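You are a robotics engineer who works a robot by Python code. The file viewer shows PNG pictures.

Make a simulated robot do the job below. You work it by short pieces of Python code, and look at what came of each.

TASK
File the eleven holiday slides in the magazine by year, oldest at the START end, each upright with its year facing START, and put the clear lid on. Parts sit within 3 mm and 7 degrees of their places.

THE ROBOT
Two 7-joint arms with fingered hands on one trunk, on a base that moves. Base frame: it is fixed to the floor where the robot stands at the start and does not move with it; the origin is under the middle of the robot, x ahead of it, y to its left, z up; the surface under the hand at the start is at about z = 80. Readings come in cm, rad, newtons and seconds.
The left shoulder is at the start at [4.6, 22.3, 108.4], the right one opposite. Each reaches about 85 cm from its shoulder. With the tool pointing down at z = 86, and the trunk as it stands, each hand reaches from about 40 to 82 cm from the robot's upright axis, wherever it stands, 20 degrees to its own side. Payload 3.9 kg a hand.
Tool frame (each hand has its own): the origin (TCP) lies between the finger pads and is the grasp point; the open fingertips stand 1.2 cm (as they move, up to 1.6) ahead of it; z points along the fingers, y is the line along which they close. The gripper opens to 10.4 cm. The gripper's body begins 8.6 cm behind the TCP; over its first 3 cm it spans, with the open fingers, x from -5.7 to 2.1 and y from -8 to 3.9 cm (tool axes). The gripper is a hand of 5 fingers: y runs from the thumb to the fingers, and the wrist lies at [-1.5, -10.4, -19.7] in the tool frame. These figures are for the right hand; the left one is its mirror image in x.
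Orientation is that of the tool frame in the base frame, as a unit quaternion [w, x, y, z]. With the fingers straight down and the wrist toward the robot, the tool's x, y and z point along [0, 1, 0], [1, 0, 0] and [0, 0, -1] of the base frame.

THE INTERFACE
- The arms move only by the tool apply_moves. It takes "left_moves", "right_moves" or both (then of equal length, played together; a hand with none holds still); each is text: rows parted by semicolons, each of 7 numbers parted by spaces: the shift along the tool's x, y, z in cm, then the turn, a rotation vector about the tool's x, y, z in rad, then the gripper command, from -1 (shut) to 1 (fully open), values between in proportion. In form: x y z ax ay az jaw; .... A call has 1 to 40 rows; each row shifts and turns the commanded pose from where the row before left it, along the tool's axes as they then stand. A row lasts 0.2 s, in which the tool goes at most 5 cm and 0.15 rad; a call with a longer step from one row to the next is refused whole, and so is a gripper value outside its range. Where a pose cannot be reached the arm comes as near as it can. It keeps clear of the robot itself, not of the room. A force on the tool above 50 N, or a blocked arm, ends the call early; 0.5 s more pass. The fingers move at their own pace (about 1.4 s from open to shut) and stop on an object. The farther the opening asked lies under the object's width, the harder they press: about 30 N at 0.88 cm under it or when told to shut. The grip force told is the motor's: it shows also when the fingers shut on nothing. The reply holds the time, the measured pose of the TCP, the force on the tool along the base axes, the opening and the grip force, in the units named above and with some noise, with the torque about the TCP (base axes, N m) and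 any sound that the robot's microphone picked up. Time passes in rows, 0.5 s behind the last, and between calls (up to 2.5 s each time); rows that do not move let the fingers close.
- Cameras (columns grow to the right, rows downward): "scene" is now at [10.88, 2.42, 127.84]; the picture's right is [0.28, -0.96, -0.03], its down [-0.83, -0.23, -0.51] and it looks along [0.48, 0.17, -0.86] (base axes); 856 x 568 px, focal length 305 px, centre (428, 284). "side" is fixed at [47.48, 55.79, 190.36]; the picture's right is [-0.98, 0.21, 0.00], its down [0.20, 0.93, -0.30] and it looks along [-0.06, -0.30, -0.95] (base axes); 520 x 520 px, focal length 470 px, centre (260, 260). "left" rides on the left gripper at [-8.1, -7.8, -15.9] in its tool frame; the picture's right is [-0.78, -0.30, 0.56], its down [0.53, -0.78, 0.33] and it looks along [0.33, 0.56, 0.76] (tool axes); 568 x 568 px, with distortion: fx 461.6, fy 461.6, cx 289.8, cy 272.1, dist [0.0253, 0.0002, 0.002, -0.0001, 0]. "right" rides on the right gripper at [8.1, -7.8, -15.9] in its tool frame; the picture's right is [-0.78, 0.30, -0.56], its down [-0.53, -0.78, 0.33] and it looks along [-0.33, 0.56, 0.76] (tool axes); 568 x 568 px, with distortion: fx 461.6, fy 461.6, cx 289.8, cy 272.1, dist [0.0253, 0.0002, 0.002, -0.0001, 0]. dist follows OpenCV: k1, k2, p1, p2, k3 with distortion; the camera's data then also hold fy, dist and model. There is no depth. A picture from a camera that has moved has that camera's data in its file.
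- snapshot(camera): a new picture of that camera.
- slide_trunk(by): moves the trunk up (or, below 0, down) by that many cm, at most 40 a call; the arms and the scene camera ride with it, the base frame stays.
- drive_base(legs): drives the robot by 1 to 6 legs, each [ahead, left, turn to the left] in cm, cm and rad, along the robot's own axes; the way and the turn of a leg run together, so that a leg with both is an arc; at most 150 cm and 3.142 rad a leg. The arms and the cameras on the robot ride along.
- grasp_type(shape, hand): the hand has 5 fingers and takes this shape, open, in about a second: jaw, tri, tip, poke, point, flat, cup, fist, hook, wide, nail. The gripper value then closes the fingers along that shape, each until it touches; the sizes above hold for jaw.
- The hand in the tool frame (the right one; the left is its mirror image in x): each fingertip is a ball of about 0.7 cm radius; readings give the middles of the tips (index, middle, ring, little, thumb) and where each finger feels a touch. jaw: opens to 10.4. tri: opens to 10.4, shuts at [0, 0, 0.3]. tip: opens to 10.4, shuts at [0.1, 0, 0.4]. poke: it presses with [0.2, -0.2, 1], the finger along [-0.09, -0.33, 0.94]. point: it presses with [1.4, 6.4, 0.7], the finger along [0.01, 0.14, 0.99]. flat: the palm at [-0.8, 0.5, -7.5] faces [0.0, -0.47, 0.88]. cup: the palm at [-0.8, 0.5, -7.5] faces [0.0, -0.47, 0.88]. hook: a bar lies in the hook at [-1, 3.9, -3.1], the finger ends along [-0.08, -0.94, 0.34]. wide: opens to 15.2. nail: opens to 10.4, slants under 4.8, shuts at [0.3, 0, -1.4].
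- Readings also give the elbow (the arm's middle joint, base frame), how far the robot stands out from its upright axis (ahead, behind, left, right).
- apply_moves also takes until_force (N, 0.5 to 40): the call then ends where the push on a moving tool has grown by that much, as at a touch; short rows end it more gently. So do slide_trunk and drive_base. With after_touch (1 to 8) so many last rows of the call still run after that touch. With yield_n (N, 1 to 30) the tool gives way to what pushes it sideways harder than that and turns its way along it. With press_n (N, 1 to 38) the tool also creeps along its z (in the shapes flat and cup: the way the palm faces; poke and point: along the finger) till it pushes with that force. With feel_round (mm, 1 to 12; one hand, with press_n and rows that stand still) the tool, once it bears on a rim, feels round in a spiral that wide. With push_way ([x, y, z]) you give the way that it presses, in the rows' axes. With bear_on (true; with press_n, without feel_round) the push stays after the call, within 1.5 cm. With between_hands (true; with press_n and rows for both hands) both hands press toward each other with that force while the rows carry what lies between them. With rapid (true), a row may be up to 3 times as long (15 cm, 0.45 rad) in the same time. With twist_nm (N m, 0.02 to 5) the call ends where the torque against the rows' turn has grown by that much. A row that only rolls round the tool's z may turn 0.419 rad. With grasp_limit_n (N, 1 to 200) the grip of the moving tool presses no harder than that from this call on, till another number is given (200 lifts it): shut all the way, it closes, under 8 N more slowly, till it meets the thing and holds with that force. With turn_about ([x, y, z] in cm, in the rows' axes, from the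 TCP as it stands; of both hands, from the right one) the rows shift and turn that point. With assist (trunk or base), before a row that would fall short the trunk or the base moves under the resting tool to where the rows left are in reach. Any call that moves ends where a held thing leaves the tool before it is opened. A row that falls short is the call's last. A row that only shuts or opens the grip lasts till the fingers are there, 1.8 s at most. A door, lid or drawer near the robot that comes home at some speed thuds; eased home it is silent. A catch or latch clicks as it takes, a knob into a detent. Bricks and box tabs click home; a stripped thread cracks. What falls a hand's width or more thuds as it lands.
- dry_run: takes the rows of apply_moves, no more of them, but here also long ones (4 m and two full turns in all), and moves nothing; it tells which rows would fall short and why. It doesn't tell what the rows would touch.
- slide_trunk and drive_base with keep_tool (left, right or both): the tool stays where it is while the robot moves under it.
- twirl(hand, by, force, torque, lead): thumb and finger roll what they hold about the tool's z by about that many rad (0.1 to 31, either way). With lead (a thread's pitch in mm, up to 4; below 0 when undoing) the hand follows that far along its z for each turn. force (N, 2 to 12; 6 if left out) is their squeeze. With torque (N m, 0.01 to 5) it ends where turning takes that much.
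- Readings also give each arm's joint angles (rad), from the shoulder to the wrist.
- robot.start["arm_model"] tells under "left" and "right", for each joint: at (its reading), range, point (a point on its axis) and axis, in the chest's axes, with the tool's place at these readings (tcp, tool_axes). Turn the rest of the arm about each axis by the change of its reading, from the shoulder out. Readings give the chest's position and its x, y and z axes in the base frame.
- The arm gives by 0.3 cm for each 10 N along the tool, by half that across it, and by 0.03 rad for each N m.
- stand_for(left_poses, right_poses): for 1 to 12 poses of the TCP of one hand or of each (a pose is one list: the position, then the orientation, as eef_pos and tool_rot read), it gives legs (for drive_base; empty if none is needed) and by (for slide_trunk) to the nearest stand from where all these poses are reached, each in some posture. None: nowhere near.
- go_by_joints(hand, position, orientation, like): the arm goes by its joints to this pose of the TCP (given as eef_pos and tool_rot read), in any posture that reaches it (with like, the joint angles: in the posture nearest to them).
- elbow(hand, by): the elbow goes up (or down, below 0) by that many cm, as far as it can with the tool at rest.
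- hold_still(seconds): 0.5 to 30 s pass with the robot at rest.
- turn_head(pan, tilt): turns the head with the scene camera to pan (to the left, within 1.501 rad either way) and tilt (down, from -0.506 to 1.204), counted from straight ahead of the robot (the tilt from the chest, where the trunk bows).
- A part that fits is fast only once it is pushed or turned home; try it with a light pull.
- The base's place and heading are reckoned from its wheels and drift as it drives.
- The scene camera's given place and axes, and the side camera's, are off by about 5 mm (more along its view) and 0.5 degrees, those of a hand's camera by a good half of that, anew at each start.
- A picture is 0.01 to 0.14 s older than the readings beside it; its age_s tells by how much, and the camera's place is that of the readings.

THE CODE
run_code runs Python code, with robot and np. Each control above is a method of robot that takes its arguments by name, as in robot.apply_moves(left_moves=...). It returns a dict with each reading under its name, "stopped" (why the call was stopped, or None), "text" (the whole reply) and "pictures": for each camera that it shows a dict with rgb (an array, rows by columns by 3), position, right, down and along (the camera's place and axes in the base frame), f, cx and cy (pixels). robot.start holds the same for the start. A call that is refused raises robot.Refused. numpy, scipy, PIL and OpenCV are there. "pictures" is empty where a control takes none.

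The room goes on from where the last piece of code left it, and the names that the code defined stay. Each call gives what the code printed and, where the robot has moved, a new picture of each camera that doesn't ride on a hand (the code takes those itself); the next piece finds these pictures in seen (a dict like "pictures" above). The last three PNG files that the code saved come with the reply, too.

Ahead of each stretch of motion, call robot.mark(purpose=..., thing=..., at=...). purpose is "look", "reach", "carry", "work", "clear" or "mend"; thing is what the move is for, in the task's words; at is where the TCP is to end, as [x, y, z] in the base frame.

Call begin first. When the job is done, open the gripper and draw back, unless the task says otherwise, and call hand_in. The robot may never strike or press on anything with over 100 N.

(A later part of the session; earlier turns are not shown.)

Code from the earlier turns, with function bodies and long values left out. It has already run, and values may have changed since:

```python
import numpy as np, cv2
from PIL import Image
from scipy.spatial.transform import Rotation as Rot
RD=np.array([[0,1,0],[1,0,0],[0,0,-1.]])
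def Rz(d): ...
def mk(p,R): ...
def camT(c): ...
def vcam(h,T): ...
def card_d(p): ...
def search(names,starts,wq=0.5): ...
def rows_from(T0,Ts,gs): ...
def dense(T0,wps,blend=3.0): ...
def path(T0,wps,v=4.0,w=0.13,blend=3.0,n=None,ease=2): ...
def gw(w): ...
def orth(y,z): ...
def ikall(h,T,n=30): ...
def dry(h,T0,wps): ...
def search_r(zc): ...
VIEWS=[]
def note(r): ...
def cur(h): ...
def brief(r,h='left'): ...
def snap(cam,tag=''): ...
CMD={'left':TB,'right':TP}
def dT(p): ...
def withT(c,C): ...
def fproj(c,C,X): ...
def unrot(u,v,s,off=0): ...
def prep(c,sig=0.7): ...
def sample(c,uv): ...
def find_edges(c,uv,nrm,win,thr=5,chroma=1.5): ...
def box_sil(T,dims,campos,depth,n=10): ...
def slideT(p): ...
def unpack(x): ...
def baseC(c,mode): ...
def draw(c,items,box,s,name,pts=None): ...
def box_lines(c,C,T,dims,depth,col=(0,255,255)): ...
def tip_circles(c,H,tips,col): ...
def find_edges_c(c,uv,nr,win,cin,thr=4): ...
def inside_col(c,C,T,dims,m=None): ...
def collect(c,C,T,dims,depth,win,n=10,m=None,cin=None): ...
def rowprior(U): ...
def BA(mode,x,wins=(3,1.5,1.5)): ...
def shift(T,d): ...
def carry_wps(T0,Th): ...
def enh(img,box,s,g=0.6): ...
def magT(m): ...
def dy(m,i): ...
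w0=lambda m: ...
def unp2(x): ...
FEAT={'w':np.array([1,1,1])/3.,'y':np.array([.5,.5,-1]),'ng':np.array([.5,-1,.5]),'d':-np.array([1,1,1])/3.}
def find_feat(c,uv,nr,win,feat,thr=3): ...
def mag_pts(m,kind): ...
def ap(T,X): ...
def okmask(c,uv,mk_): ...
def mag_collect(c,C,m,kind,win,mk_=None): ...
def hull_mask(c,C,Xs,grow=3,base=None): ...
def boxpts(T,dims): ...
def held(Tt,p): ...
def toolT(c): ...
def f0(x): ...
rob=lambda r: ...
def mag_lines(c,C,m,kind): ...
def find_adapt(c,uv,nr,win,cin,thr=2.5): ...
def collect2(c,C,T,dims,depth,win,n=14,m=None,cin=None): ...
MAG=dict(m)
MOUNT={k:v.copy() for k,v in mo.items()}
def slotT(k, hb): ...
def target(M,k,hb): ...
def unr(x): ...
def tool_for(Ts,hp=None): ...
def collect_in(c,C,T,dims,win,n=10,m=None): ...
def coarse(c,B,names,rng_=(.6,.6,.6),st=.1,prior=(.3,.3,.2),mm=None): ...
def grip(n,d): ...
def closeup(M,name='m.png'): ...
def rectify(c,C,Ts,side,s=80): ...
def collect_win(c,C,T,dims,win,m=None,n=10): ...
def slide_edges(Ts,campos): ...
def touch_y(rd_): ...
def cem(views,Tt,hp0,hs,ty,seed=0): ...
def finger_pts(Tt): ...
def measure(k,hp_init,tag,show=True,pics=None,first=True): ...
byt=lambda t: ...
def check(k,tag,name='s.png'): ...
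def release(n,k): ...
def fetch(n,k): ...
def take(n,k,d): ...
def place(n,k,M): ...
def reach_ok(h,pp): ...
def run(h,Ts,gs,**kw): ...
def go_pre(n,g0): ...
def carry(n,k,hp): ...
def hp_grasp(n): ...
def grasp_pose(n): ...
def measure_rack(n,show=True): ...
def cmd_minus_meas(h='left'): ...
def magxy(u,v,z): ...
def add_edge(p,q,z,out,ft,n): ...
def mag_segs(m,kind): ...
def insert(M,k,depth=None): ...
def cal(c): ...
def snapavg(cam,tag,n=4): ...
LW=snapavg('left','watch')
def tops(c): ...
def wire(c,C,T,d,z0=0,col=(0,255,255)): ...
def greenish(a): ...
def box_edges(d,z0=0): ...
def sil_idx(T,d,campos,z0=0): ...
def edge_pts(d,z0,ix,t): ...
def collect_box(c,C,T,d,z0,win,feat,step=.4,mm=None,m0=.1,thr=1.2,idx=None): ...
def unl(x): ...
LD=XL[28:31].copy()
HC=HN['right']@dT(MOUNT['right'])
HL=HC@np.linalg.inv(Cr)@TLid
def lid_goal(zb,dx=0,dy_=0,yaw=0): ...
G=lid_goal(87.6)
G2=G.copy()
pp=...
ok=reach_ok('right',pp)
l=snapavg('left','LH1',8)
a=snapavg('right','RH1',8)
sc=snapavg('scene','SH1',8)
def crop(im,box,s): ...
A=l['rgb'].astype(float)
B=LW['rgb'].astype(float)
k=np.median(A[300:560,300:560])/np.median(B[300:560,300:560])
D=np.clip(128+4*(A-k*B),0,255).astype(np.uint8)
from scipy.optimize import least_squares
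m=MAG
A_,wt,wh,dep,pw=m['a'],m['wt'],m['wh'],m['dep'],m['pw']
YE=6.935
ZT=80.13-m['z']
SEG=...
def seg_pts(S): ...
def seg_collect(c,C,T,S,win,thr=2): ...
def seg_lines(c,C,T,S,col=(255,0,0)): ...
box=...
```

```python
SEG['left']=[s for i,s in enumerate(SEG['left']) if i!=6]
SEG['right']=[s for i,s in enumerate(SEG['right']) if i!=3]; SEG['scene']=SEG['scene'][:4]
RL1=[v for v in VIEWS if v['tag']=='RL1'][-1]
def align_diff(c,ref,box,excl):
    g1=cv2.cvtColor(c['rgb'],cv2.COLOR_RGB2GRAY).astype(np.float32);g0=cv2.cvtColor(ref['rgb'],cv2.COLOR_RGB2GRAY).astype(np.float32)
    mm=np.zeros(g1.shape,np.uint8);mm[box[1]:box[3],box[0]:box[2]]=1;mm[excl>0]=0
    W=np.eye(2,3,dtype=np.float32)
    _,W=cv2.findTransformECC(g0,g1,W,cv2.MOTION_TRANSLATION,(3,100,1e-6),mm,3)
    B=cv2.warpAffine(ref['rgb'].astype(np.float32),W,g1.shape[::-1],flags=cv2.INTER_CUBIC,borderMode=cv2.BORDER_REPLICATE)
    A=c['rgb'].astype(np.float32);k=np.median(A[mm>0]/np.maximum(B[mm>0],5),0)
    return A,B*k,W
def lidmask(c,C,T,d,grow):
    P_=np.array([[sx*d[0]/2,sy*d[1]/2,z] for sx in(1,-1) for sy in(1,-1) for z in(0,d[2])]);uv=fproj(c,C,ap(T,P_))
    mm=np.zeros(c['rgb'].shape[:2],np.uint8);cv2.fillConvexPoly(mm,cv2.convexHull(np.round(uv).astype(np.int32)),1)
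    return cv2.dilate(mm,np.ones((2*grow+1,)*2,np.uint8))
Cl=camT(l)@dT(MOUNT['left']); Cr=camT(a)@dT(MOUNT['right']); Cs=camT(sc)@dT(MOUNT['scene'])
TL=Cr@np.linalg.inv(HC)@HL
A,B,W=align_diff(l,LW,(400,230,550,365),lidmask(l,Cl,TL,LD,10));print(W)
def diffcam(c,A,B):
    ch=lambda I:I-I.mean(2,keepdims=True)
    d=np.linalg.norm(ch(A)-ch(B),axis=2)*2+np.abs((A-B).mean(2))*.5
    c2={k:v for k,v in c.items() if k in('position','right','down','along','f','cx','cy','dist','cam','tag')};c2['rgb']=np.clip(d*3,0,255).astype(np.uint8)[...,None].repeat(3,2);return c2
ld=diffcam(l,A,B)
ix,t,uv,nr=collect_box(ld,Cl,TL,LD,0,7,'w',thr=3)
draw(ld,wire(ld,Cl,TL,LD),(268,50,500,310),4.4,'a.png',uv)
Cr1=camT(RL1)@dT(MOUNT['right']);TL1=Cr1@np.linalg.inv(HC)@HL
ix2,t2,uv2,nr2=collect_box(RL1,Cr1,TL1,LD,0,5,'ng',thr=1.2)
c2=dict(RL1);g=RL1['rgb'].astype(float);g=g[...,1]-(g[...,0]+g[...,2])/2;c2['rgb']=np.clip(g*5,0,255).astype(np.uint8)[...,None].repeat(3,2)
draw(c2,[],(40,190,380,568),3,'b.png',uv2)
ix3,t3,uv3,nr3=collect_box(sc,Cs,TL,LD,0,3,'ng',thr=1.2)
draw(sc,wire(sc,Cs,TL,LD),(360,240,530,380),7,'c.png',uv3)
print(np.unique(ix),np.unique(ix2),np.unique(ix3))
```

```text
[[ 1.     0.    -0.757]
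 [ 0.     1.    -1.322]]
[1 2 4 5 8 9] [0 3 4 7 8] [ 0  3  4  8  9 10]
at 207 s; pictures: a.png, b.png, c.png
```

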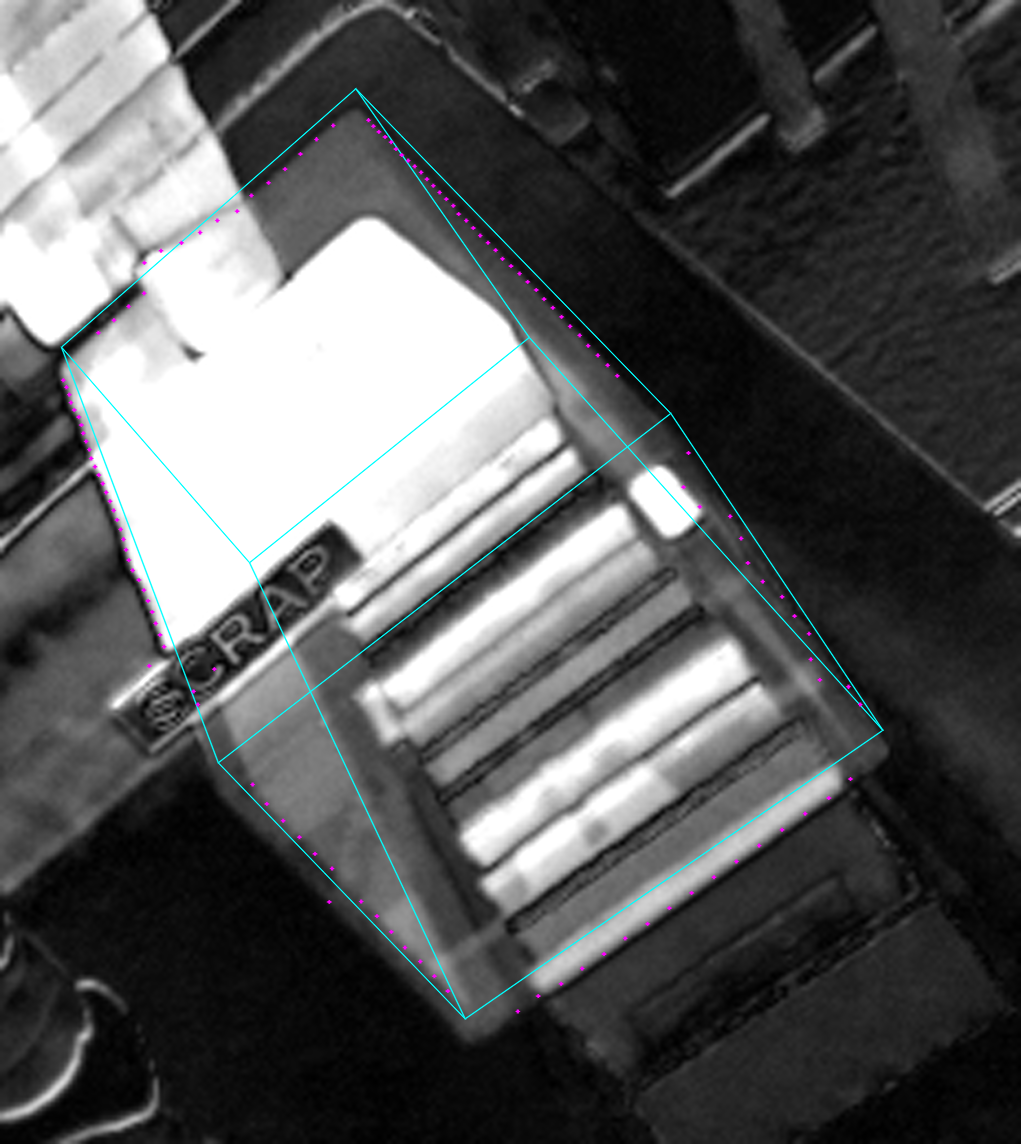

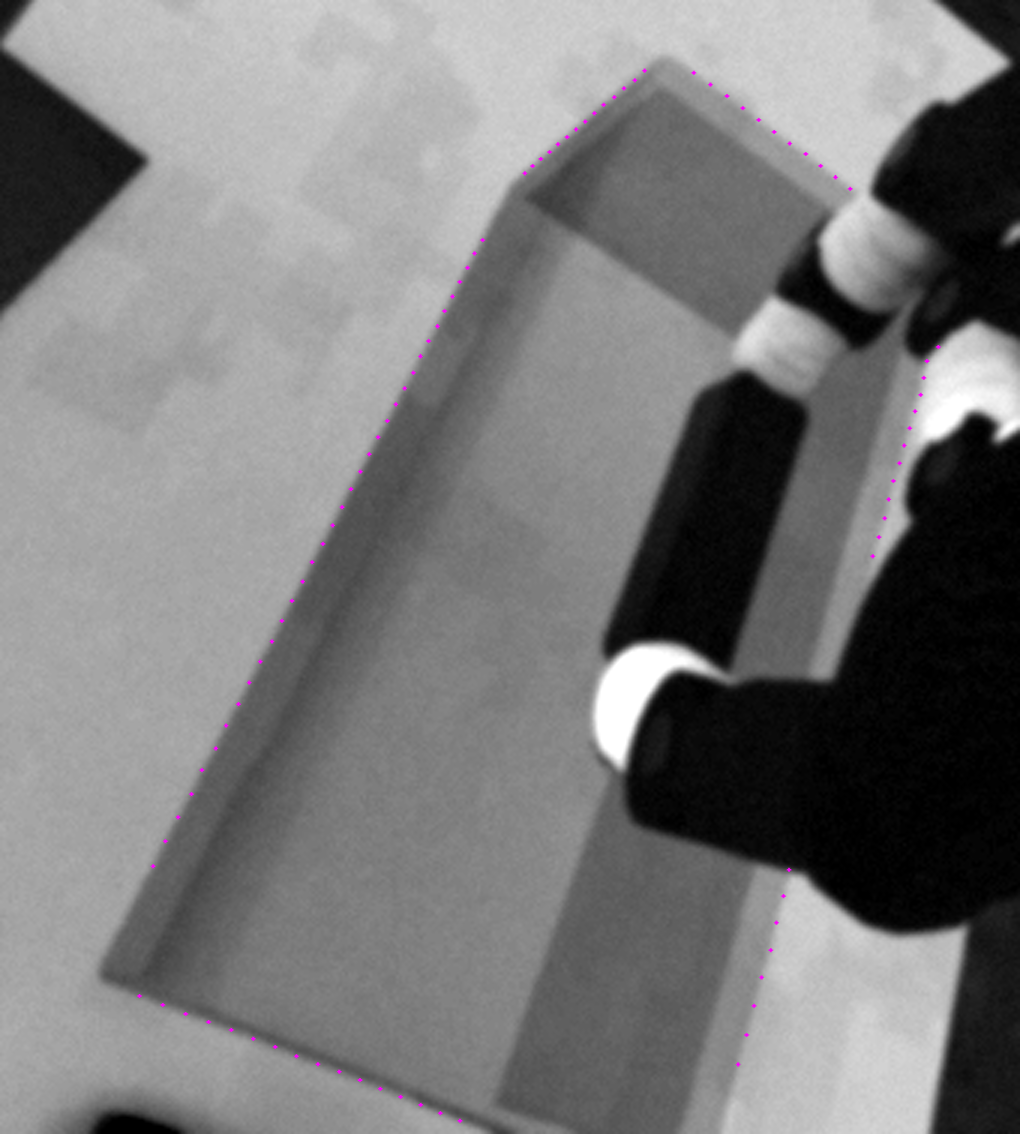

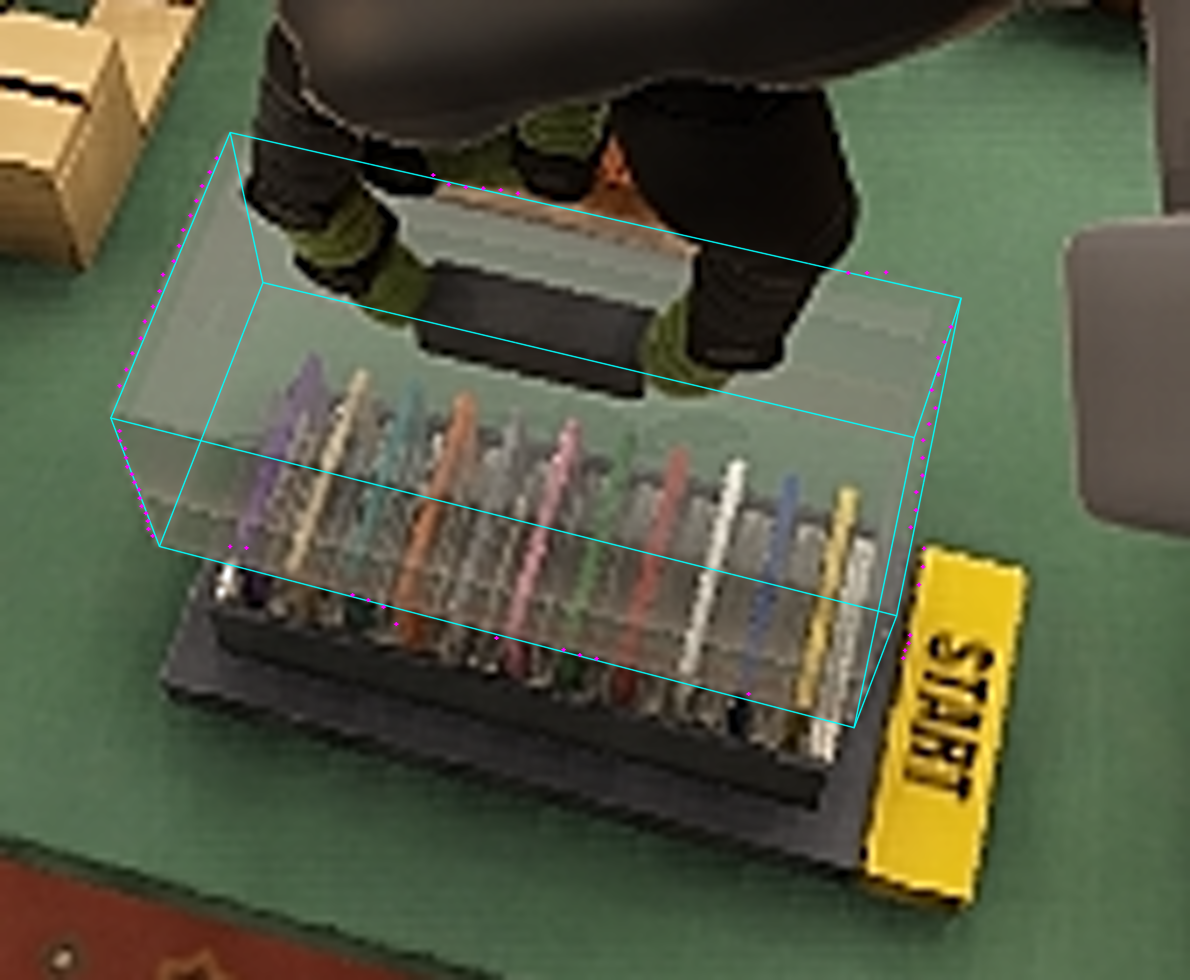

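```python
def fit_lid(views,TL0,D0,iters=(5,3,2,2),dimsig=0.15,verbose=True,posesig=(.6,.03)):
    # views: list of dict(c=picture for magazine, lc=picture for lid edges, feat, mm, idx, S)
    nV=len(views);x=np.zeros(9+6*nV);C0=[camT(v['c'])@dT(MOUNT[v['c']['cam']]) for v in views];TM=magT(MAG)
    def unpack(x): return TL0@dT(x[:6]),D0+x[6:9],[C0[i]@dT(x[9+6*i:15+6*i]) for i in range(nV)]
    for win in iters:
        T,d,Cs_=unpack(x);obs=[]
        for v,C in zip(views,Cs_):
            w=win if v['c']['cam']!='scene' else max(1.5,win/2)
            o1=seg_collect(v['c'],C,TM,v['S'],min(w,3))
            o2=collect_box(v['lc'],C,T,d,0,w,v['feat'],mm=v.get('mm'),thr=v.get('thr',1.2),idx=v.get('idx'),m0=.06)
            obs.append((o1,o2))
        def res(x,det=False):
            T,d,Cs_=unpack(x);R=[];dd=[]
            for v,C,(o1,o2) in zip(views,Cs_,obs):
                r1=((fproj(v['c'],C,ap(TM,o1[0]))-o1[1])*o1[2]).sum(1);r2=((fproj(v['c'],C,ap(T,edge_pts(d,0,o2[0],o2[1])))-o2[2])*o2[3]).sum(1)
                w1=np.array([np.sqrt(3/max(3,(o1[3]==k).sum())) for k in o1[3]]);w2=np.array([np.sqrt(3/max(3,(o2[0]==k).sum())) for k in o2[0]])
                R+=[rob(r1/.4)*w1,rob(r2/.4)*w2];dd.append((r1,r2))
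            if det: return dd
            R+=[x[:3]/posesig[0],x[3:6]/posesig[1],x[6:9]/dimsig]+[x[9+6*i:15+6*i]/np.array([.15]*3+[.003]*3) for i in range(nV)]
            return np.concatenate(R)
        s=least_squares(res,x);x=s.x
    T,d,Cs_=unpack(x);cov=np.linalg.inv(s.jac.T@s.jac);sd=np.sqrt(np.diag(cov))
    rel=np.linalg.inv(TM@mk([0,0,0],Rz(90)))@T
    if verbose:
        print('lid bottom centre - mag:',(T[:3,3]-[MAG['x'],MAG['y'],0]).round(3),'rot(base axes,deg)',np.degrees(Rot.from_matrix(T[:3,:3]@(TM[:3,:3]@Rz(90)).T).as_rotvec()).round(2),'dims',d.round(3))
        print('sd(lid axes)',sd[:3].round(3),np.degrees(sd[3:6]).round(2),sd[6:9].round(3))
        for v,(r1,r2),(o1,o2),i in zip(views,res(x,True),obs,range(nV)):
            print(v['c']['cam'],'cam d',x[9+6*i:15+6*i].round(3),'mag',[(int(k),round(float(np.median(r1[o1[3]==k])),2)) for k in np.unique(o1[3])],'lid',[(int(k),int((o2[0]==k).sum()),round(float(np.median(r2[o2[0]==k])),2)) for k in np.unique(o2[0])])
    return T,d,Cs_,obs
rl=dict(a);rl={k:v for k,v in a.items() if k in('position','right','down','along','f','cx','cy','dist','cam','tag')};rl['rgb']=RL1['rgb']
mr=np.zeros((568,568),np.uint8);cv2.fillPoly(mr,[np.array([[322,250],[400,250],[400,510],[300,510],[296,470],[330,378],[350,300]],np.int32)],1)
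ml=np.zeros((568,568),np.uint8);cv2.fillPoly(ml,[np.array([[268,50],[305,50],[335,115],[290,135],[268,130]],np.int32)],1);cv2.fillPoly(ml,[np.array([[290,205],[345,165],[352,180],[303,225]],np.int32)],1)
ms=np.zeros(sc['rgb'].shape[:2],np.uint8);ms[240:282,394:480]=1;ms[316:345,488:510]=1;ms[318:350,388:490]=1
V=[dict(c=l,lc=ld,feat='w',mm=ml,thr=3,S=SEG['left']),dict(c=a,lc=rl,feat='ng',mm=mr,S=SEG['right']),dict(c=sc,lc=sc,feat='ng',mm=ms,S=SEG['scene'])]
T1,D1,Cs1,obs=fit_lid(V,shift(TL,[0,0.1,-0.25]),np.array(LD))
draw(ld,wire(ld,Cs1[0],T1,D1),(268,50,500,310),4.4,'a.png',obs[0][1][2])
draw(a,wire(a,Cs1[1],T1,D1),(40,190,380,568),3,'b.png',obs[1][1][2])
draw(sc,wire(sc,Cs1[2],T1,D1),(360,240,530,380),7,'c.png',obs[2][1][2]);
```

```text
lid bottom centre - mag: [ 0.235  0.238 87.3  ] rot(base axes,deg) [0.42 0.29 0.05] dims [14.514  6.596  5.84 ]
sd(lid axes) [0.017 0.018 0.042] [0.24 0.24 0.1 ] [0.031 0.015 0.055]
left cam d [-0.     0.111  0.037  0.002 -0.001 -0.001] mag [(0, 0.45), (1, 0.03), (2, 0.28), (3, 0.19), (4, -0.11), (5, -0.26), (6, -0.5), (7, -0.11), (8, 0.02), (9, 0.26)] lid [(1, 16, -0.05), (2, 36, 0.01), (4, 13, -0.16), (5, 14, -0.08), (8, 28, -0.26), (9, 5, 0.08)]
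right cam d [ 0.05   0.035  0.139 -0.001 -0.002 -0.002] mag [(0, 0.05), (1, 0.02), (2, -0.06), (3, 0.05), (4, 0.11)] lid [(0, 36, -0.03), (3, 10, -0.22), (4, 14, 0.34), (7, 15, -0.12), (8, 6, 0.08)]
scene cam d [ 0.045  0.041 -0.152  0.001 -0.     0.   ] mag [(0, 0.19), (1, 0.17), (2, 0.03), (3, 0.01)] lid [(0, 1, -0.02), (3, 16, 0.05), (4, 14, 0.11), (8, 4, -0.23), (9, 13, 0.48)]
at 207 s; pictures: a.png, b.png, c.png
```

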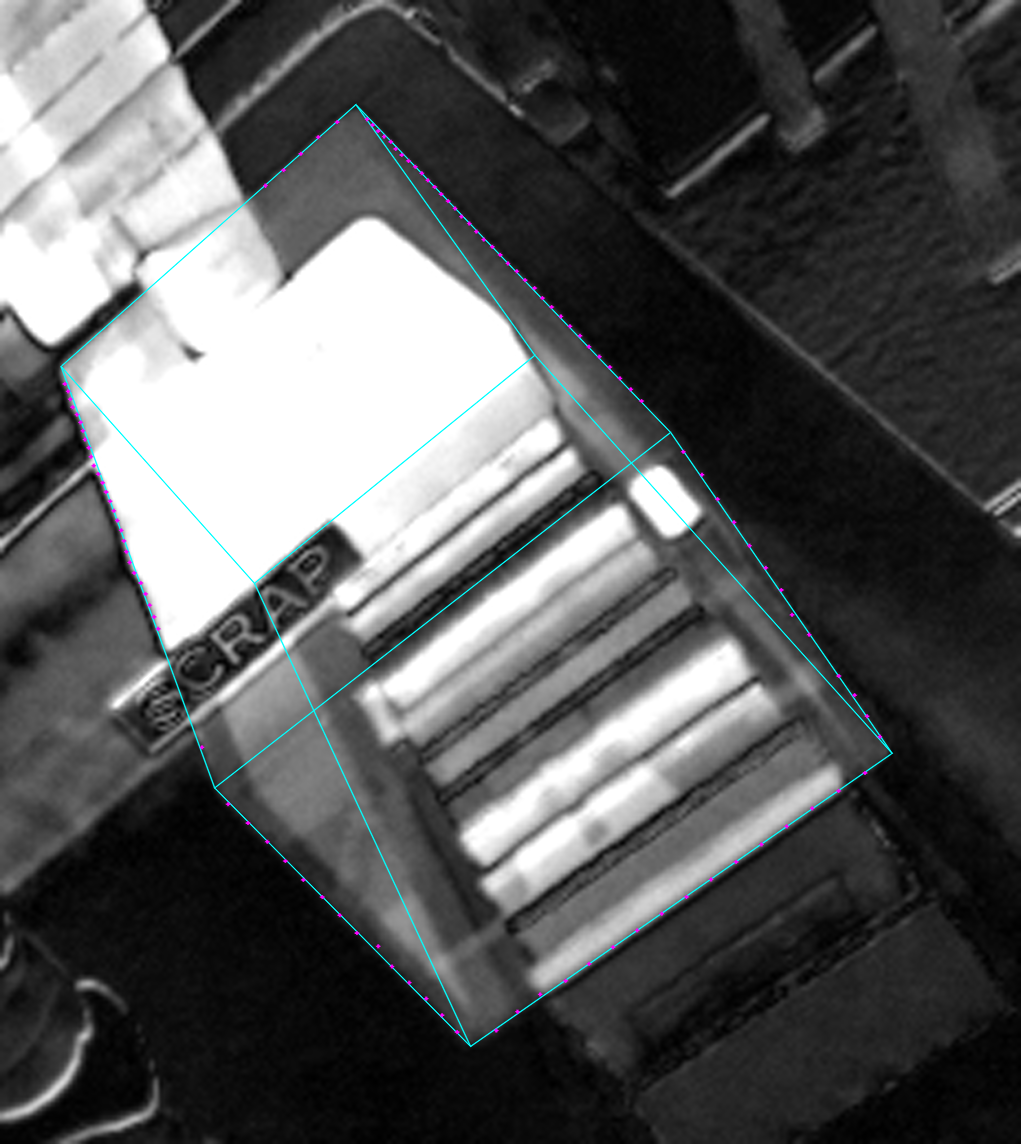

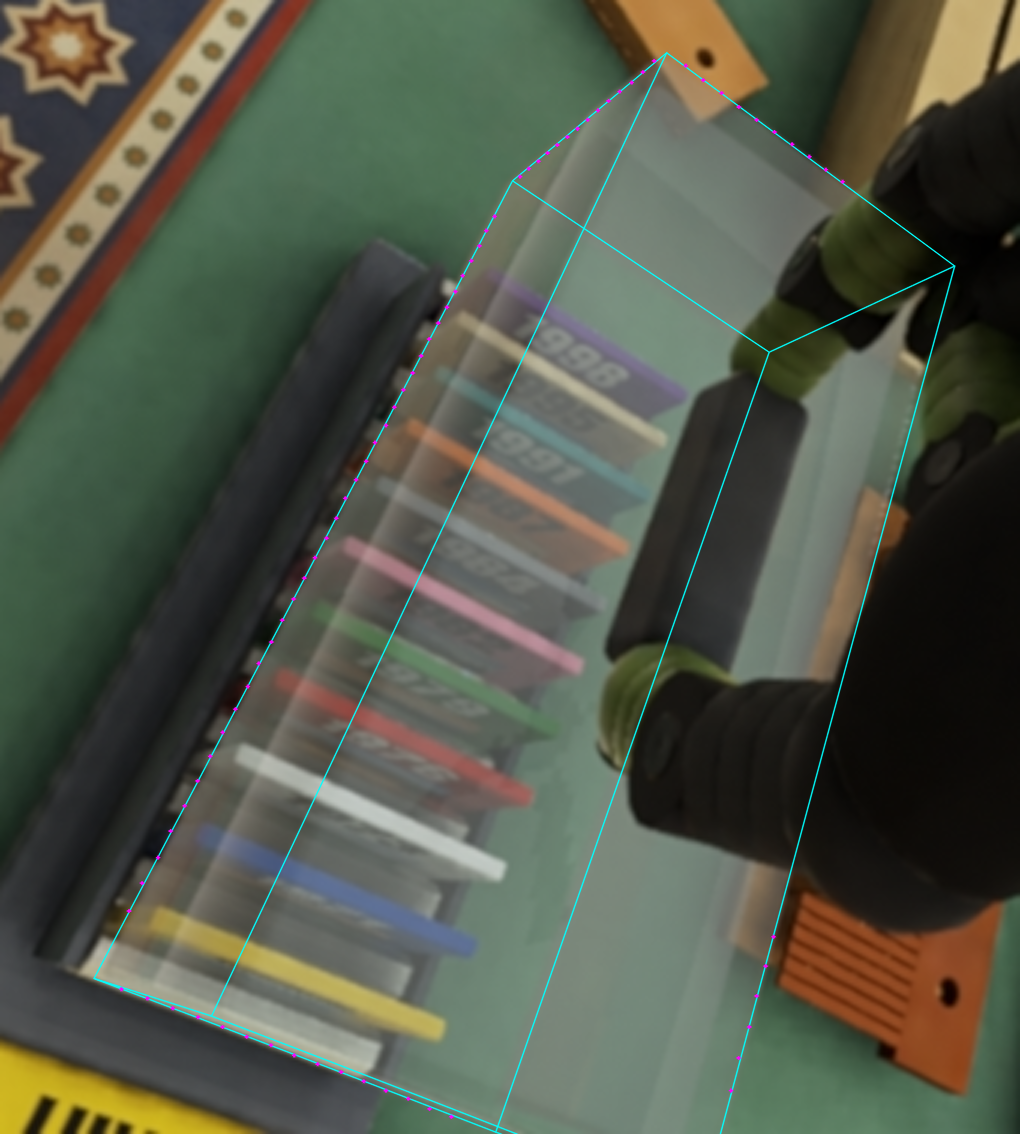

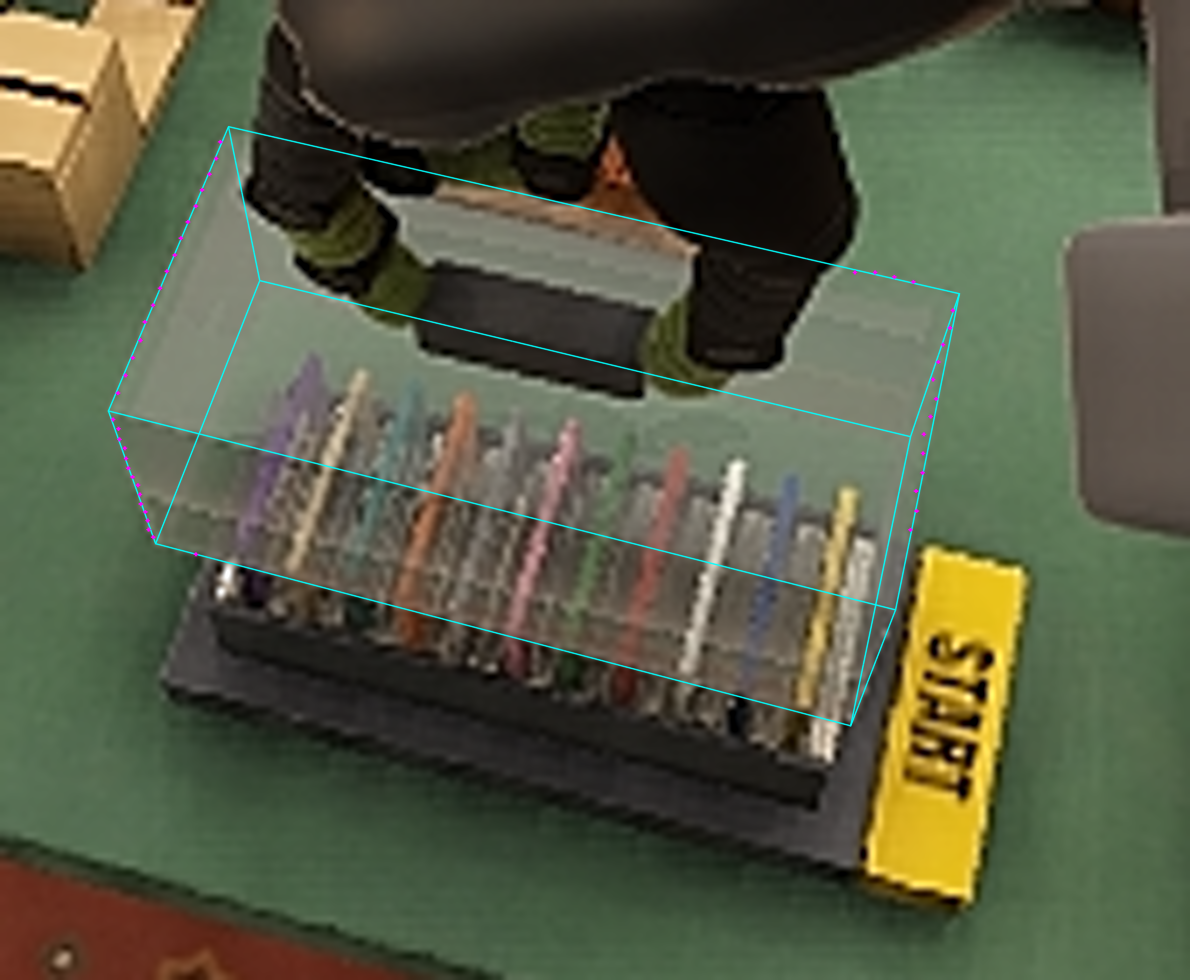

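```python
def corr(Tcmd,Tlid,dxyz,rv_deg=(0,0,0)):
    Rr=Rot.from_rotvec(np.radians(rv_deg)).as_matrix();p=Tlid[:3,3]
    M=mk(p+np.array(dxyz)-Rr@p,Rr);return M@Tcmd
T0=CMD['right'].copy()
Ts=[corr(T0,T1,[-.23*f,-.235*f,dz],np.array([-.3,-.2,-.03])*f) for f,dz in ((.6,-.25),(1,-.6),(1,-1.1),(1,-1.7),(1,-2.2),(1,-2.6),(1,-2.85))]
print(reach_ok('right',Ts))
r=run('right',Ts,-1,until_force=3); brief(r,'right'); print(cmd_minus_meas('right'))
l2=snapavg('left','LH2',8); a2=snapavg('right','RH2',8); sc2=snapavg('scene','SH2',8)
def views_for(l_,a_,s_,Tg):
    Cl=camT(l_)@dT(MOUNT['left'])
    A,B,W=align_diff(l_,LW,(400,230,550,365),lidmask(l_,Cl,Tg,D1,8));ld=diffcam(l_,A,B)
    return ld,W
Tg=CMD['right']@np.linalg.inv(T0)@T1
ld2,W=views_for(l2,a2,sc2,Tg);print(W)
g=lambda c:dict(c,rgb=np.clip((c['rgb']/255)**0.7*290,0,255).astype(np.uint8))
Cl2=camT(l2)@np.linalg.inv(camT(l))@Cs1[0];Cr2=camT(a2)@np.linalg.inv(camT(a))@Cs1[1];Cs2=camT(sc2)@np.linalg.inv(camT(sc))@Cs1[2]
draw(ld2,wire(ld2,Cl2,Tg,D1),(290,90,550,370),4,'a.png')
draw(g(a2),wire(a2,Cr2,Tg,D1),(0,190,380,568),3,'b.png')
draw(g(sc2),wire(sc2,Cs2,Tg,D1),(360,250,530,380),7,'c.png');
```

```text
True
t 208.6 stopped: None | right [29.35  7.6  92.01] [ 0.006  0.001  1.    -0.002] F [-0.4, -0.7, -1.7] w 3.76 g 14.5 q [ 1.892  0.393 -1.653  2.155 -1.567  0.836 -2.902]
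(array([-0.147, -0.138, -0.016]), array([-0.012, -0.016,  0.016]))
[[ 1.     0.    -0.545]
 [ 0.     1.    -1.426]]
at 209 s; pictures: scene, side, a.png, b.png, c.png
```

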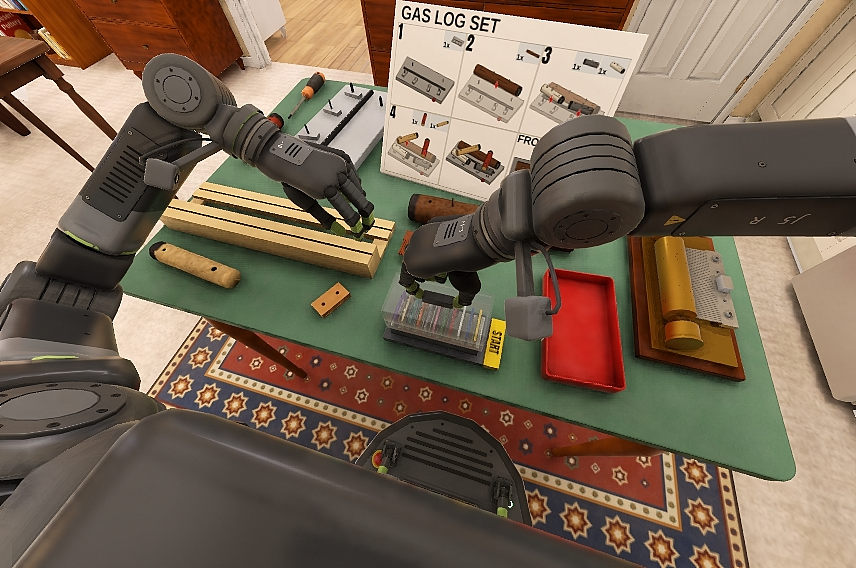

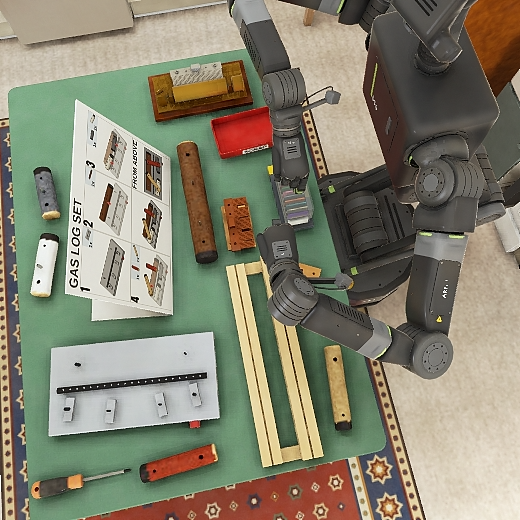

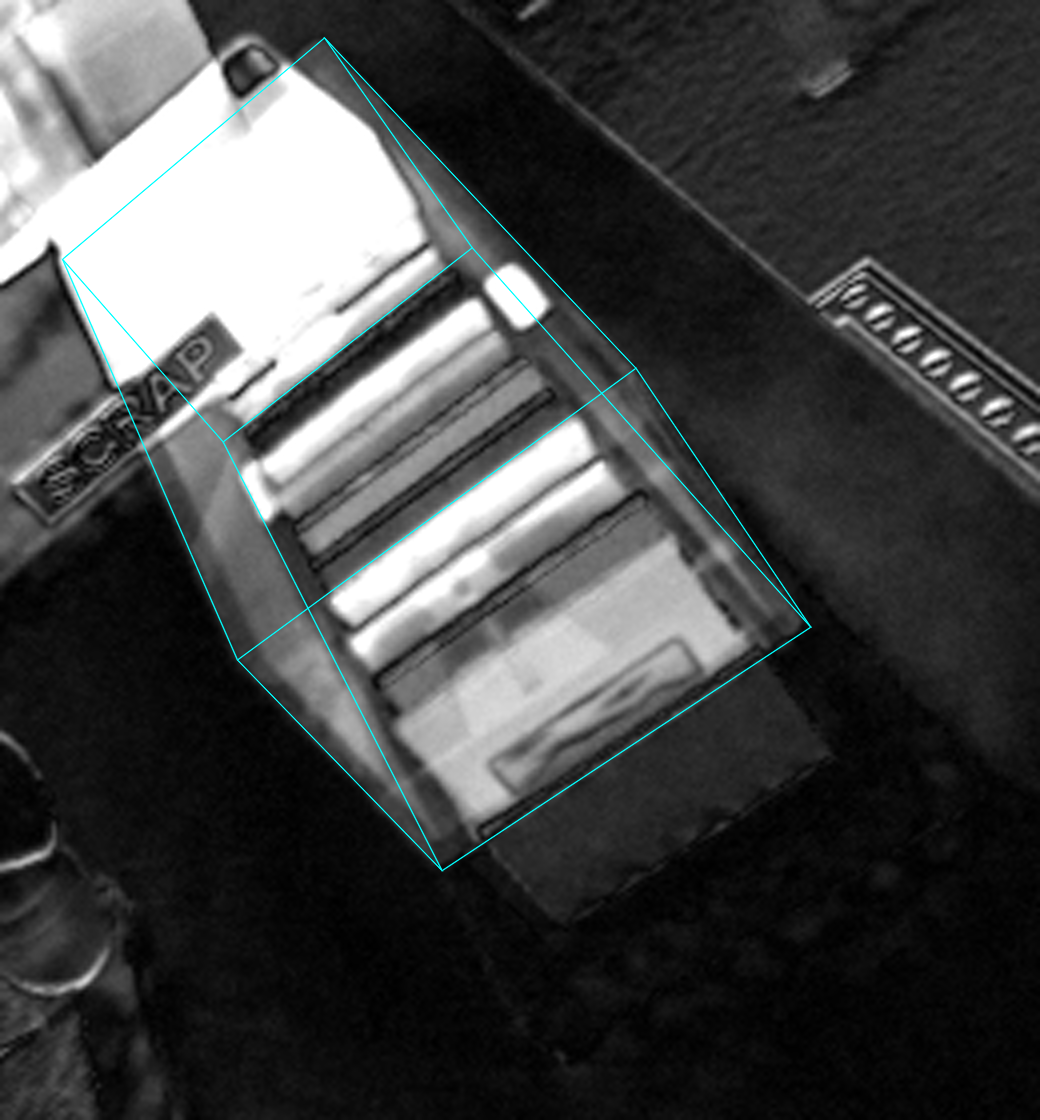

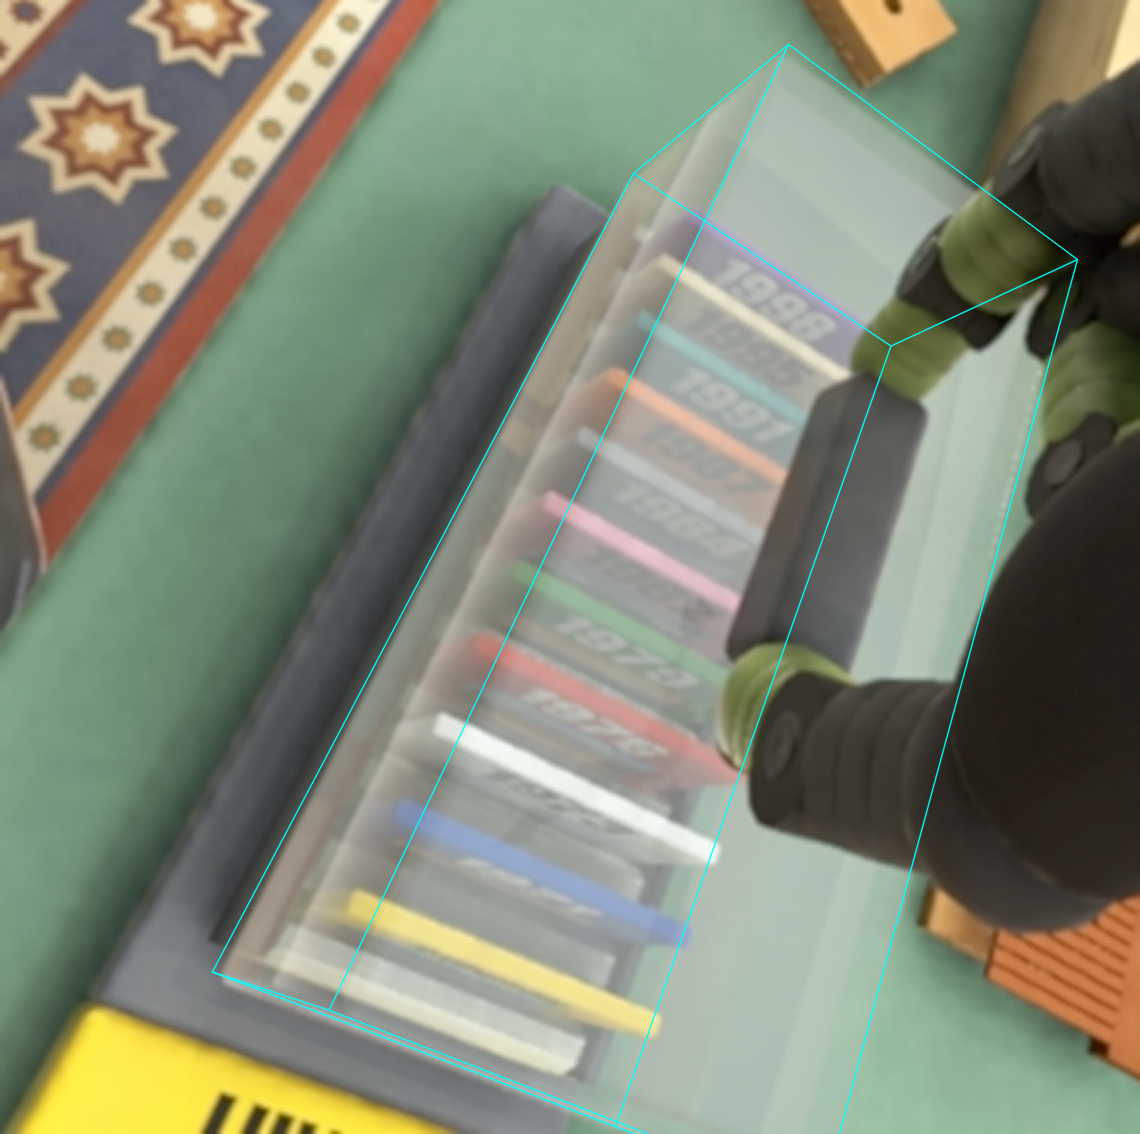

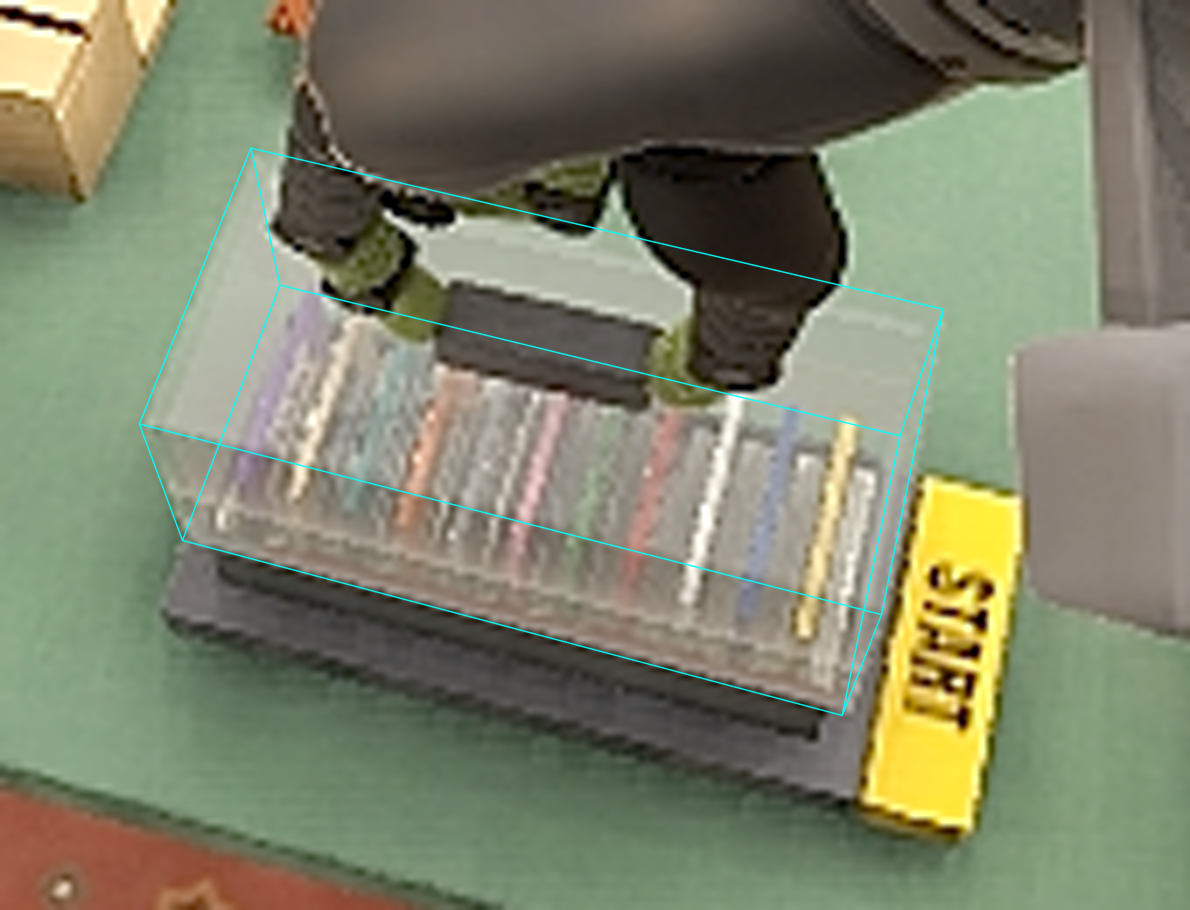

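```python
def lite(c,rgb): 
    d={k:v for k,v in c.items() if k in('position','right','down','along','f','cx','cy','dist','cam','tag')};d['rgb']=rgb;return d
# has the lid moved in the hand? compare knob + lid edges
for nm,c in (('RL1',RL1),('RH1',a),('RH2',a2)):
    Cc=np.eye(4);Tl=np.linalg.inv(Cs1[1])@T1
    o=collect_box(c,Cc,Tl,D1,0,3,'ng',mm=mr,idx=[3,4,8]);rr=((fproj(c,Cc,ap(Tl,edge_pts(D1,0,o[0],o[1])))-o[2])*o[3]).sum(1)
    o2=collect_box(c,Cc,Tl,D1,0,3,'w',idx=[0]);r2=((fproj(c,Cc,ap(Tl,edge_pts(D1,0,o2[0],o2[1])))-o2[2])*o2[3]).sum(1)
    print(nm,[(int(k),round(float(np.median(rr[o[0]==k])),2)) for k in np.unique(o[0])],np.round(r2,1))
ml2=np.zeros((568,568),np.uint8);cv2.fillPoly(ml2,[np.array([[268,50],[340,50],[362,122],[305,160],[268,160]],np.int32)],1);cv2.fillPoly(ml2,[np.array([[290,205],[345,165],[352,180],[303,225]],np.int32)],1)
ms2=np.zeros(sc['rgb'].shape[:2],np.uint8);ms2[240:296,398:482]=1;ms2[316:360,486:510]=1
SL=[s for i,s in enumerate(SEG['left']) if i!=3]
V2=[dict(c=l2,lc=ld2,feat='w',mm=ml2,thr=3,S=SL,idx=[2,5,8,9]),dict(c=a2,lc=lite(a2,RL1['rgb']),feat='ng',mm=mr,S=SEG['right']),dict(c=sc2,lc=sc2,feat='ng',mm=ms2,S=SEG['scene'],idx=[3,4,8,9])]
T2,D2,Cs2,obs2=fit_lid(V2,Tg,D1,iters=(3,2,2),dimsig=.02)
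draw(g(l2),wire(l2,Cs2[0],T2,D2)+wire(l2,Cs2[0],magT(MAG),[5.93,13.87,2.62],z0=-2.57,col=(255,0,0)),(370,200,540,370),6.5,'a.png',obs2[0][1][2])
draw(g(a2),wire(a2,Cs2[1],T2,D2)+wire(a2,Cs2[1],magT(MAG),[5.93,13.87,2.62],z0=-2.57,col=(255,0,0)),(0,230,300,568),3.4,'b.png',np.r_[obs2[1][1][2],obs2[1][0][1]])
draw(g(l2),[],(370,200,540,370),6.5,'c.png');
```

```text
RL1 [(3, -0.26), (4, 0.28), (8, 0.11)] [ 0.3  0.2  0.4  0.1  0.2  0.6  0.4 -0.   0.6  0.3  0.8  0.8  1.4  1.5  1.2  1.1  0.9  1.1  1.4  1.7  1.5  1.6  1.6  1.9  1.6  1.8  1.9  1.6  0.6  0.8  0.4
  0.9  0.7  0.6]
RH1 [(3, -0.07), (4, -0.59), (8, -0.98)] [ 1.2  0.6  0.7  1.1  0.8 -1.2  0.5  0.3 -0.   0.7  0.3  0.1  0.3 -0.   0.1  0.  -0.1 -0.  -0.1 -0.1 -0.3 -0.3 -0.4 -0.4 -0.3 -0.7 -0.7 -0.5 -0.1 -0.8 -0.6
 -0.7 -0.8 -0.8 -0.9]
RH2 [(3, 0.21), (4, -0.71), (8, -0.93)] [ 0.9  0.8  0.6  0.7  0.8  0.5  0.4  0.3  0.3  0.4  0.3  0.1  0.  -0.1 -0.   0.  -0.1 -0.2 -0.3 -0.4 -0.4 -0.4 -0.2 -0.4 -0.5 -0.7 -0.7 -0.8 -0.7 -0.7 -0.7
 -0.8 -0.9 -1.1 -1.1 -0.9]
lid bottom centre - mag: [ 0.066 -0.12  84.504] rot(base axes,deg) [-0.13 -0.05 -0.11] dims [14.513  6.593  5.842]
sd(lid axes) [0.014 0.015 0.039] [0.24 0.27 0.11] [0.018 0.013 0.02 ]
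left cam d [ 0.077  0.123 -0.045  0.001 -0.004 -0.002] mag [(0, 0.13), (1, -0.11), (2, 0.13), (3, -0.2), (4, -0.26), (5, 0.03), (6, 0.39), (7, -0.18), (8, 0.06)] lid [(2, 33, -0.04), (5, 14, 0.04), (8, 26, -0.27), (9, 2, 0.01)]
right cam d [ 0.098  0.025 -0.037 -0.001 -0.001 -0.   ] mag [(0, 0.18), (1, 0.02), (2, -0.05), (3, 0.16), (4, 0.03)] lid [(0, 36, -0.08), (3, 10, -0.08), (4, 14, 0.22), (7, 15, -0.01), (8, 6, 0.05)]
scene cam d [ 0.04   0.013 -0.122  0.001 -0.    -0.   ] mag [(0, 0.23), (1, 0.15), (2, -0.01), (3, 0.0)] lid [(3, 16, -0.04), (4, 14, 0.23), (8, 3, -0.08), (9, 9, 0.34)]
at 209 s; pictures: a.png, b.png, c.png
```

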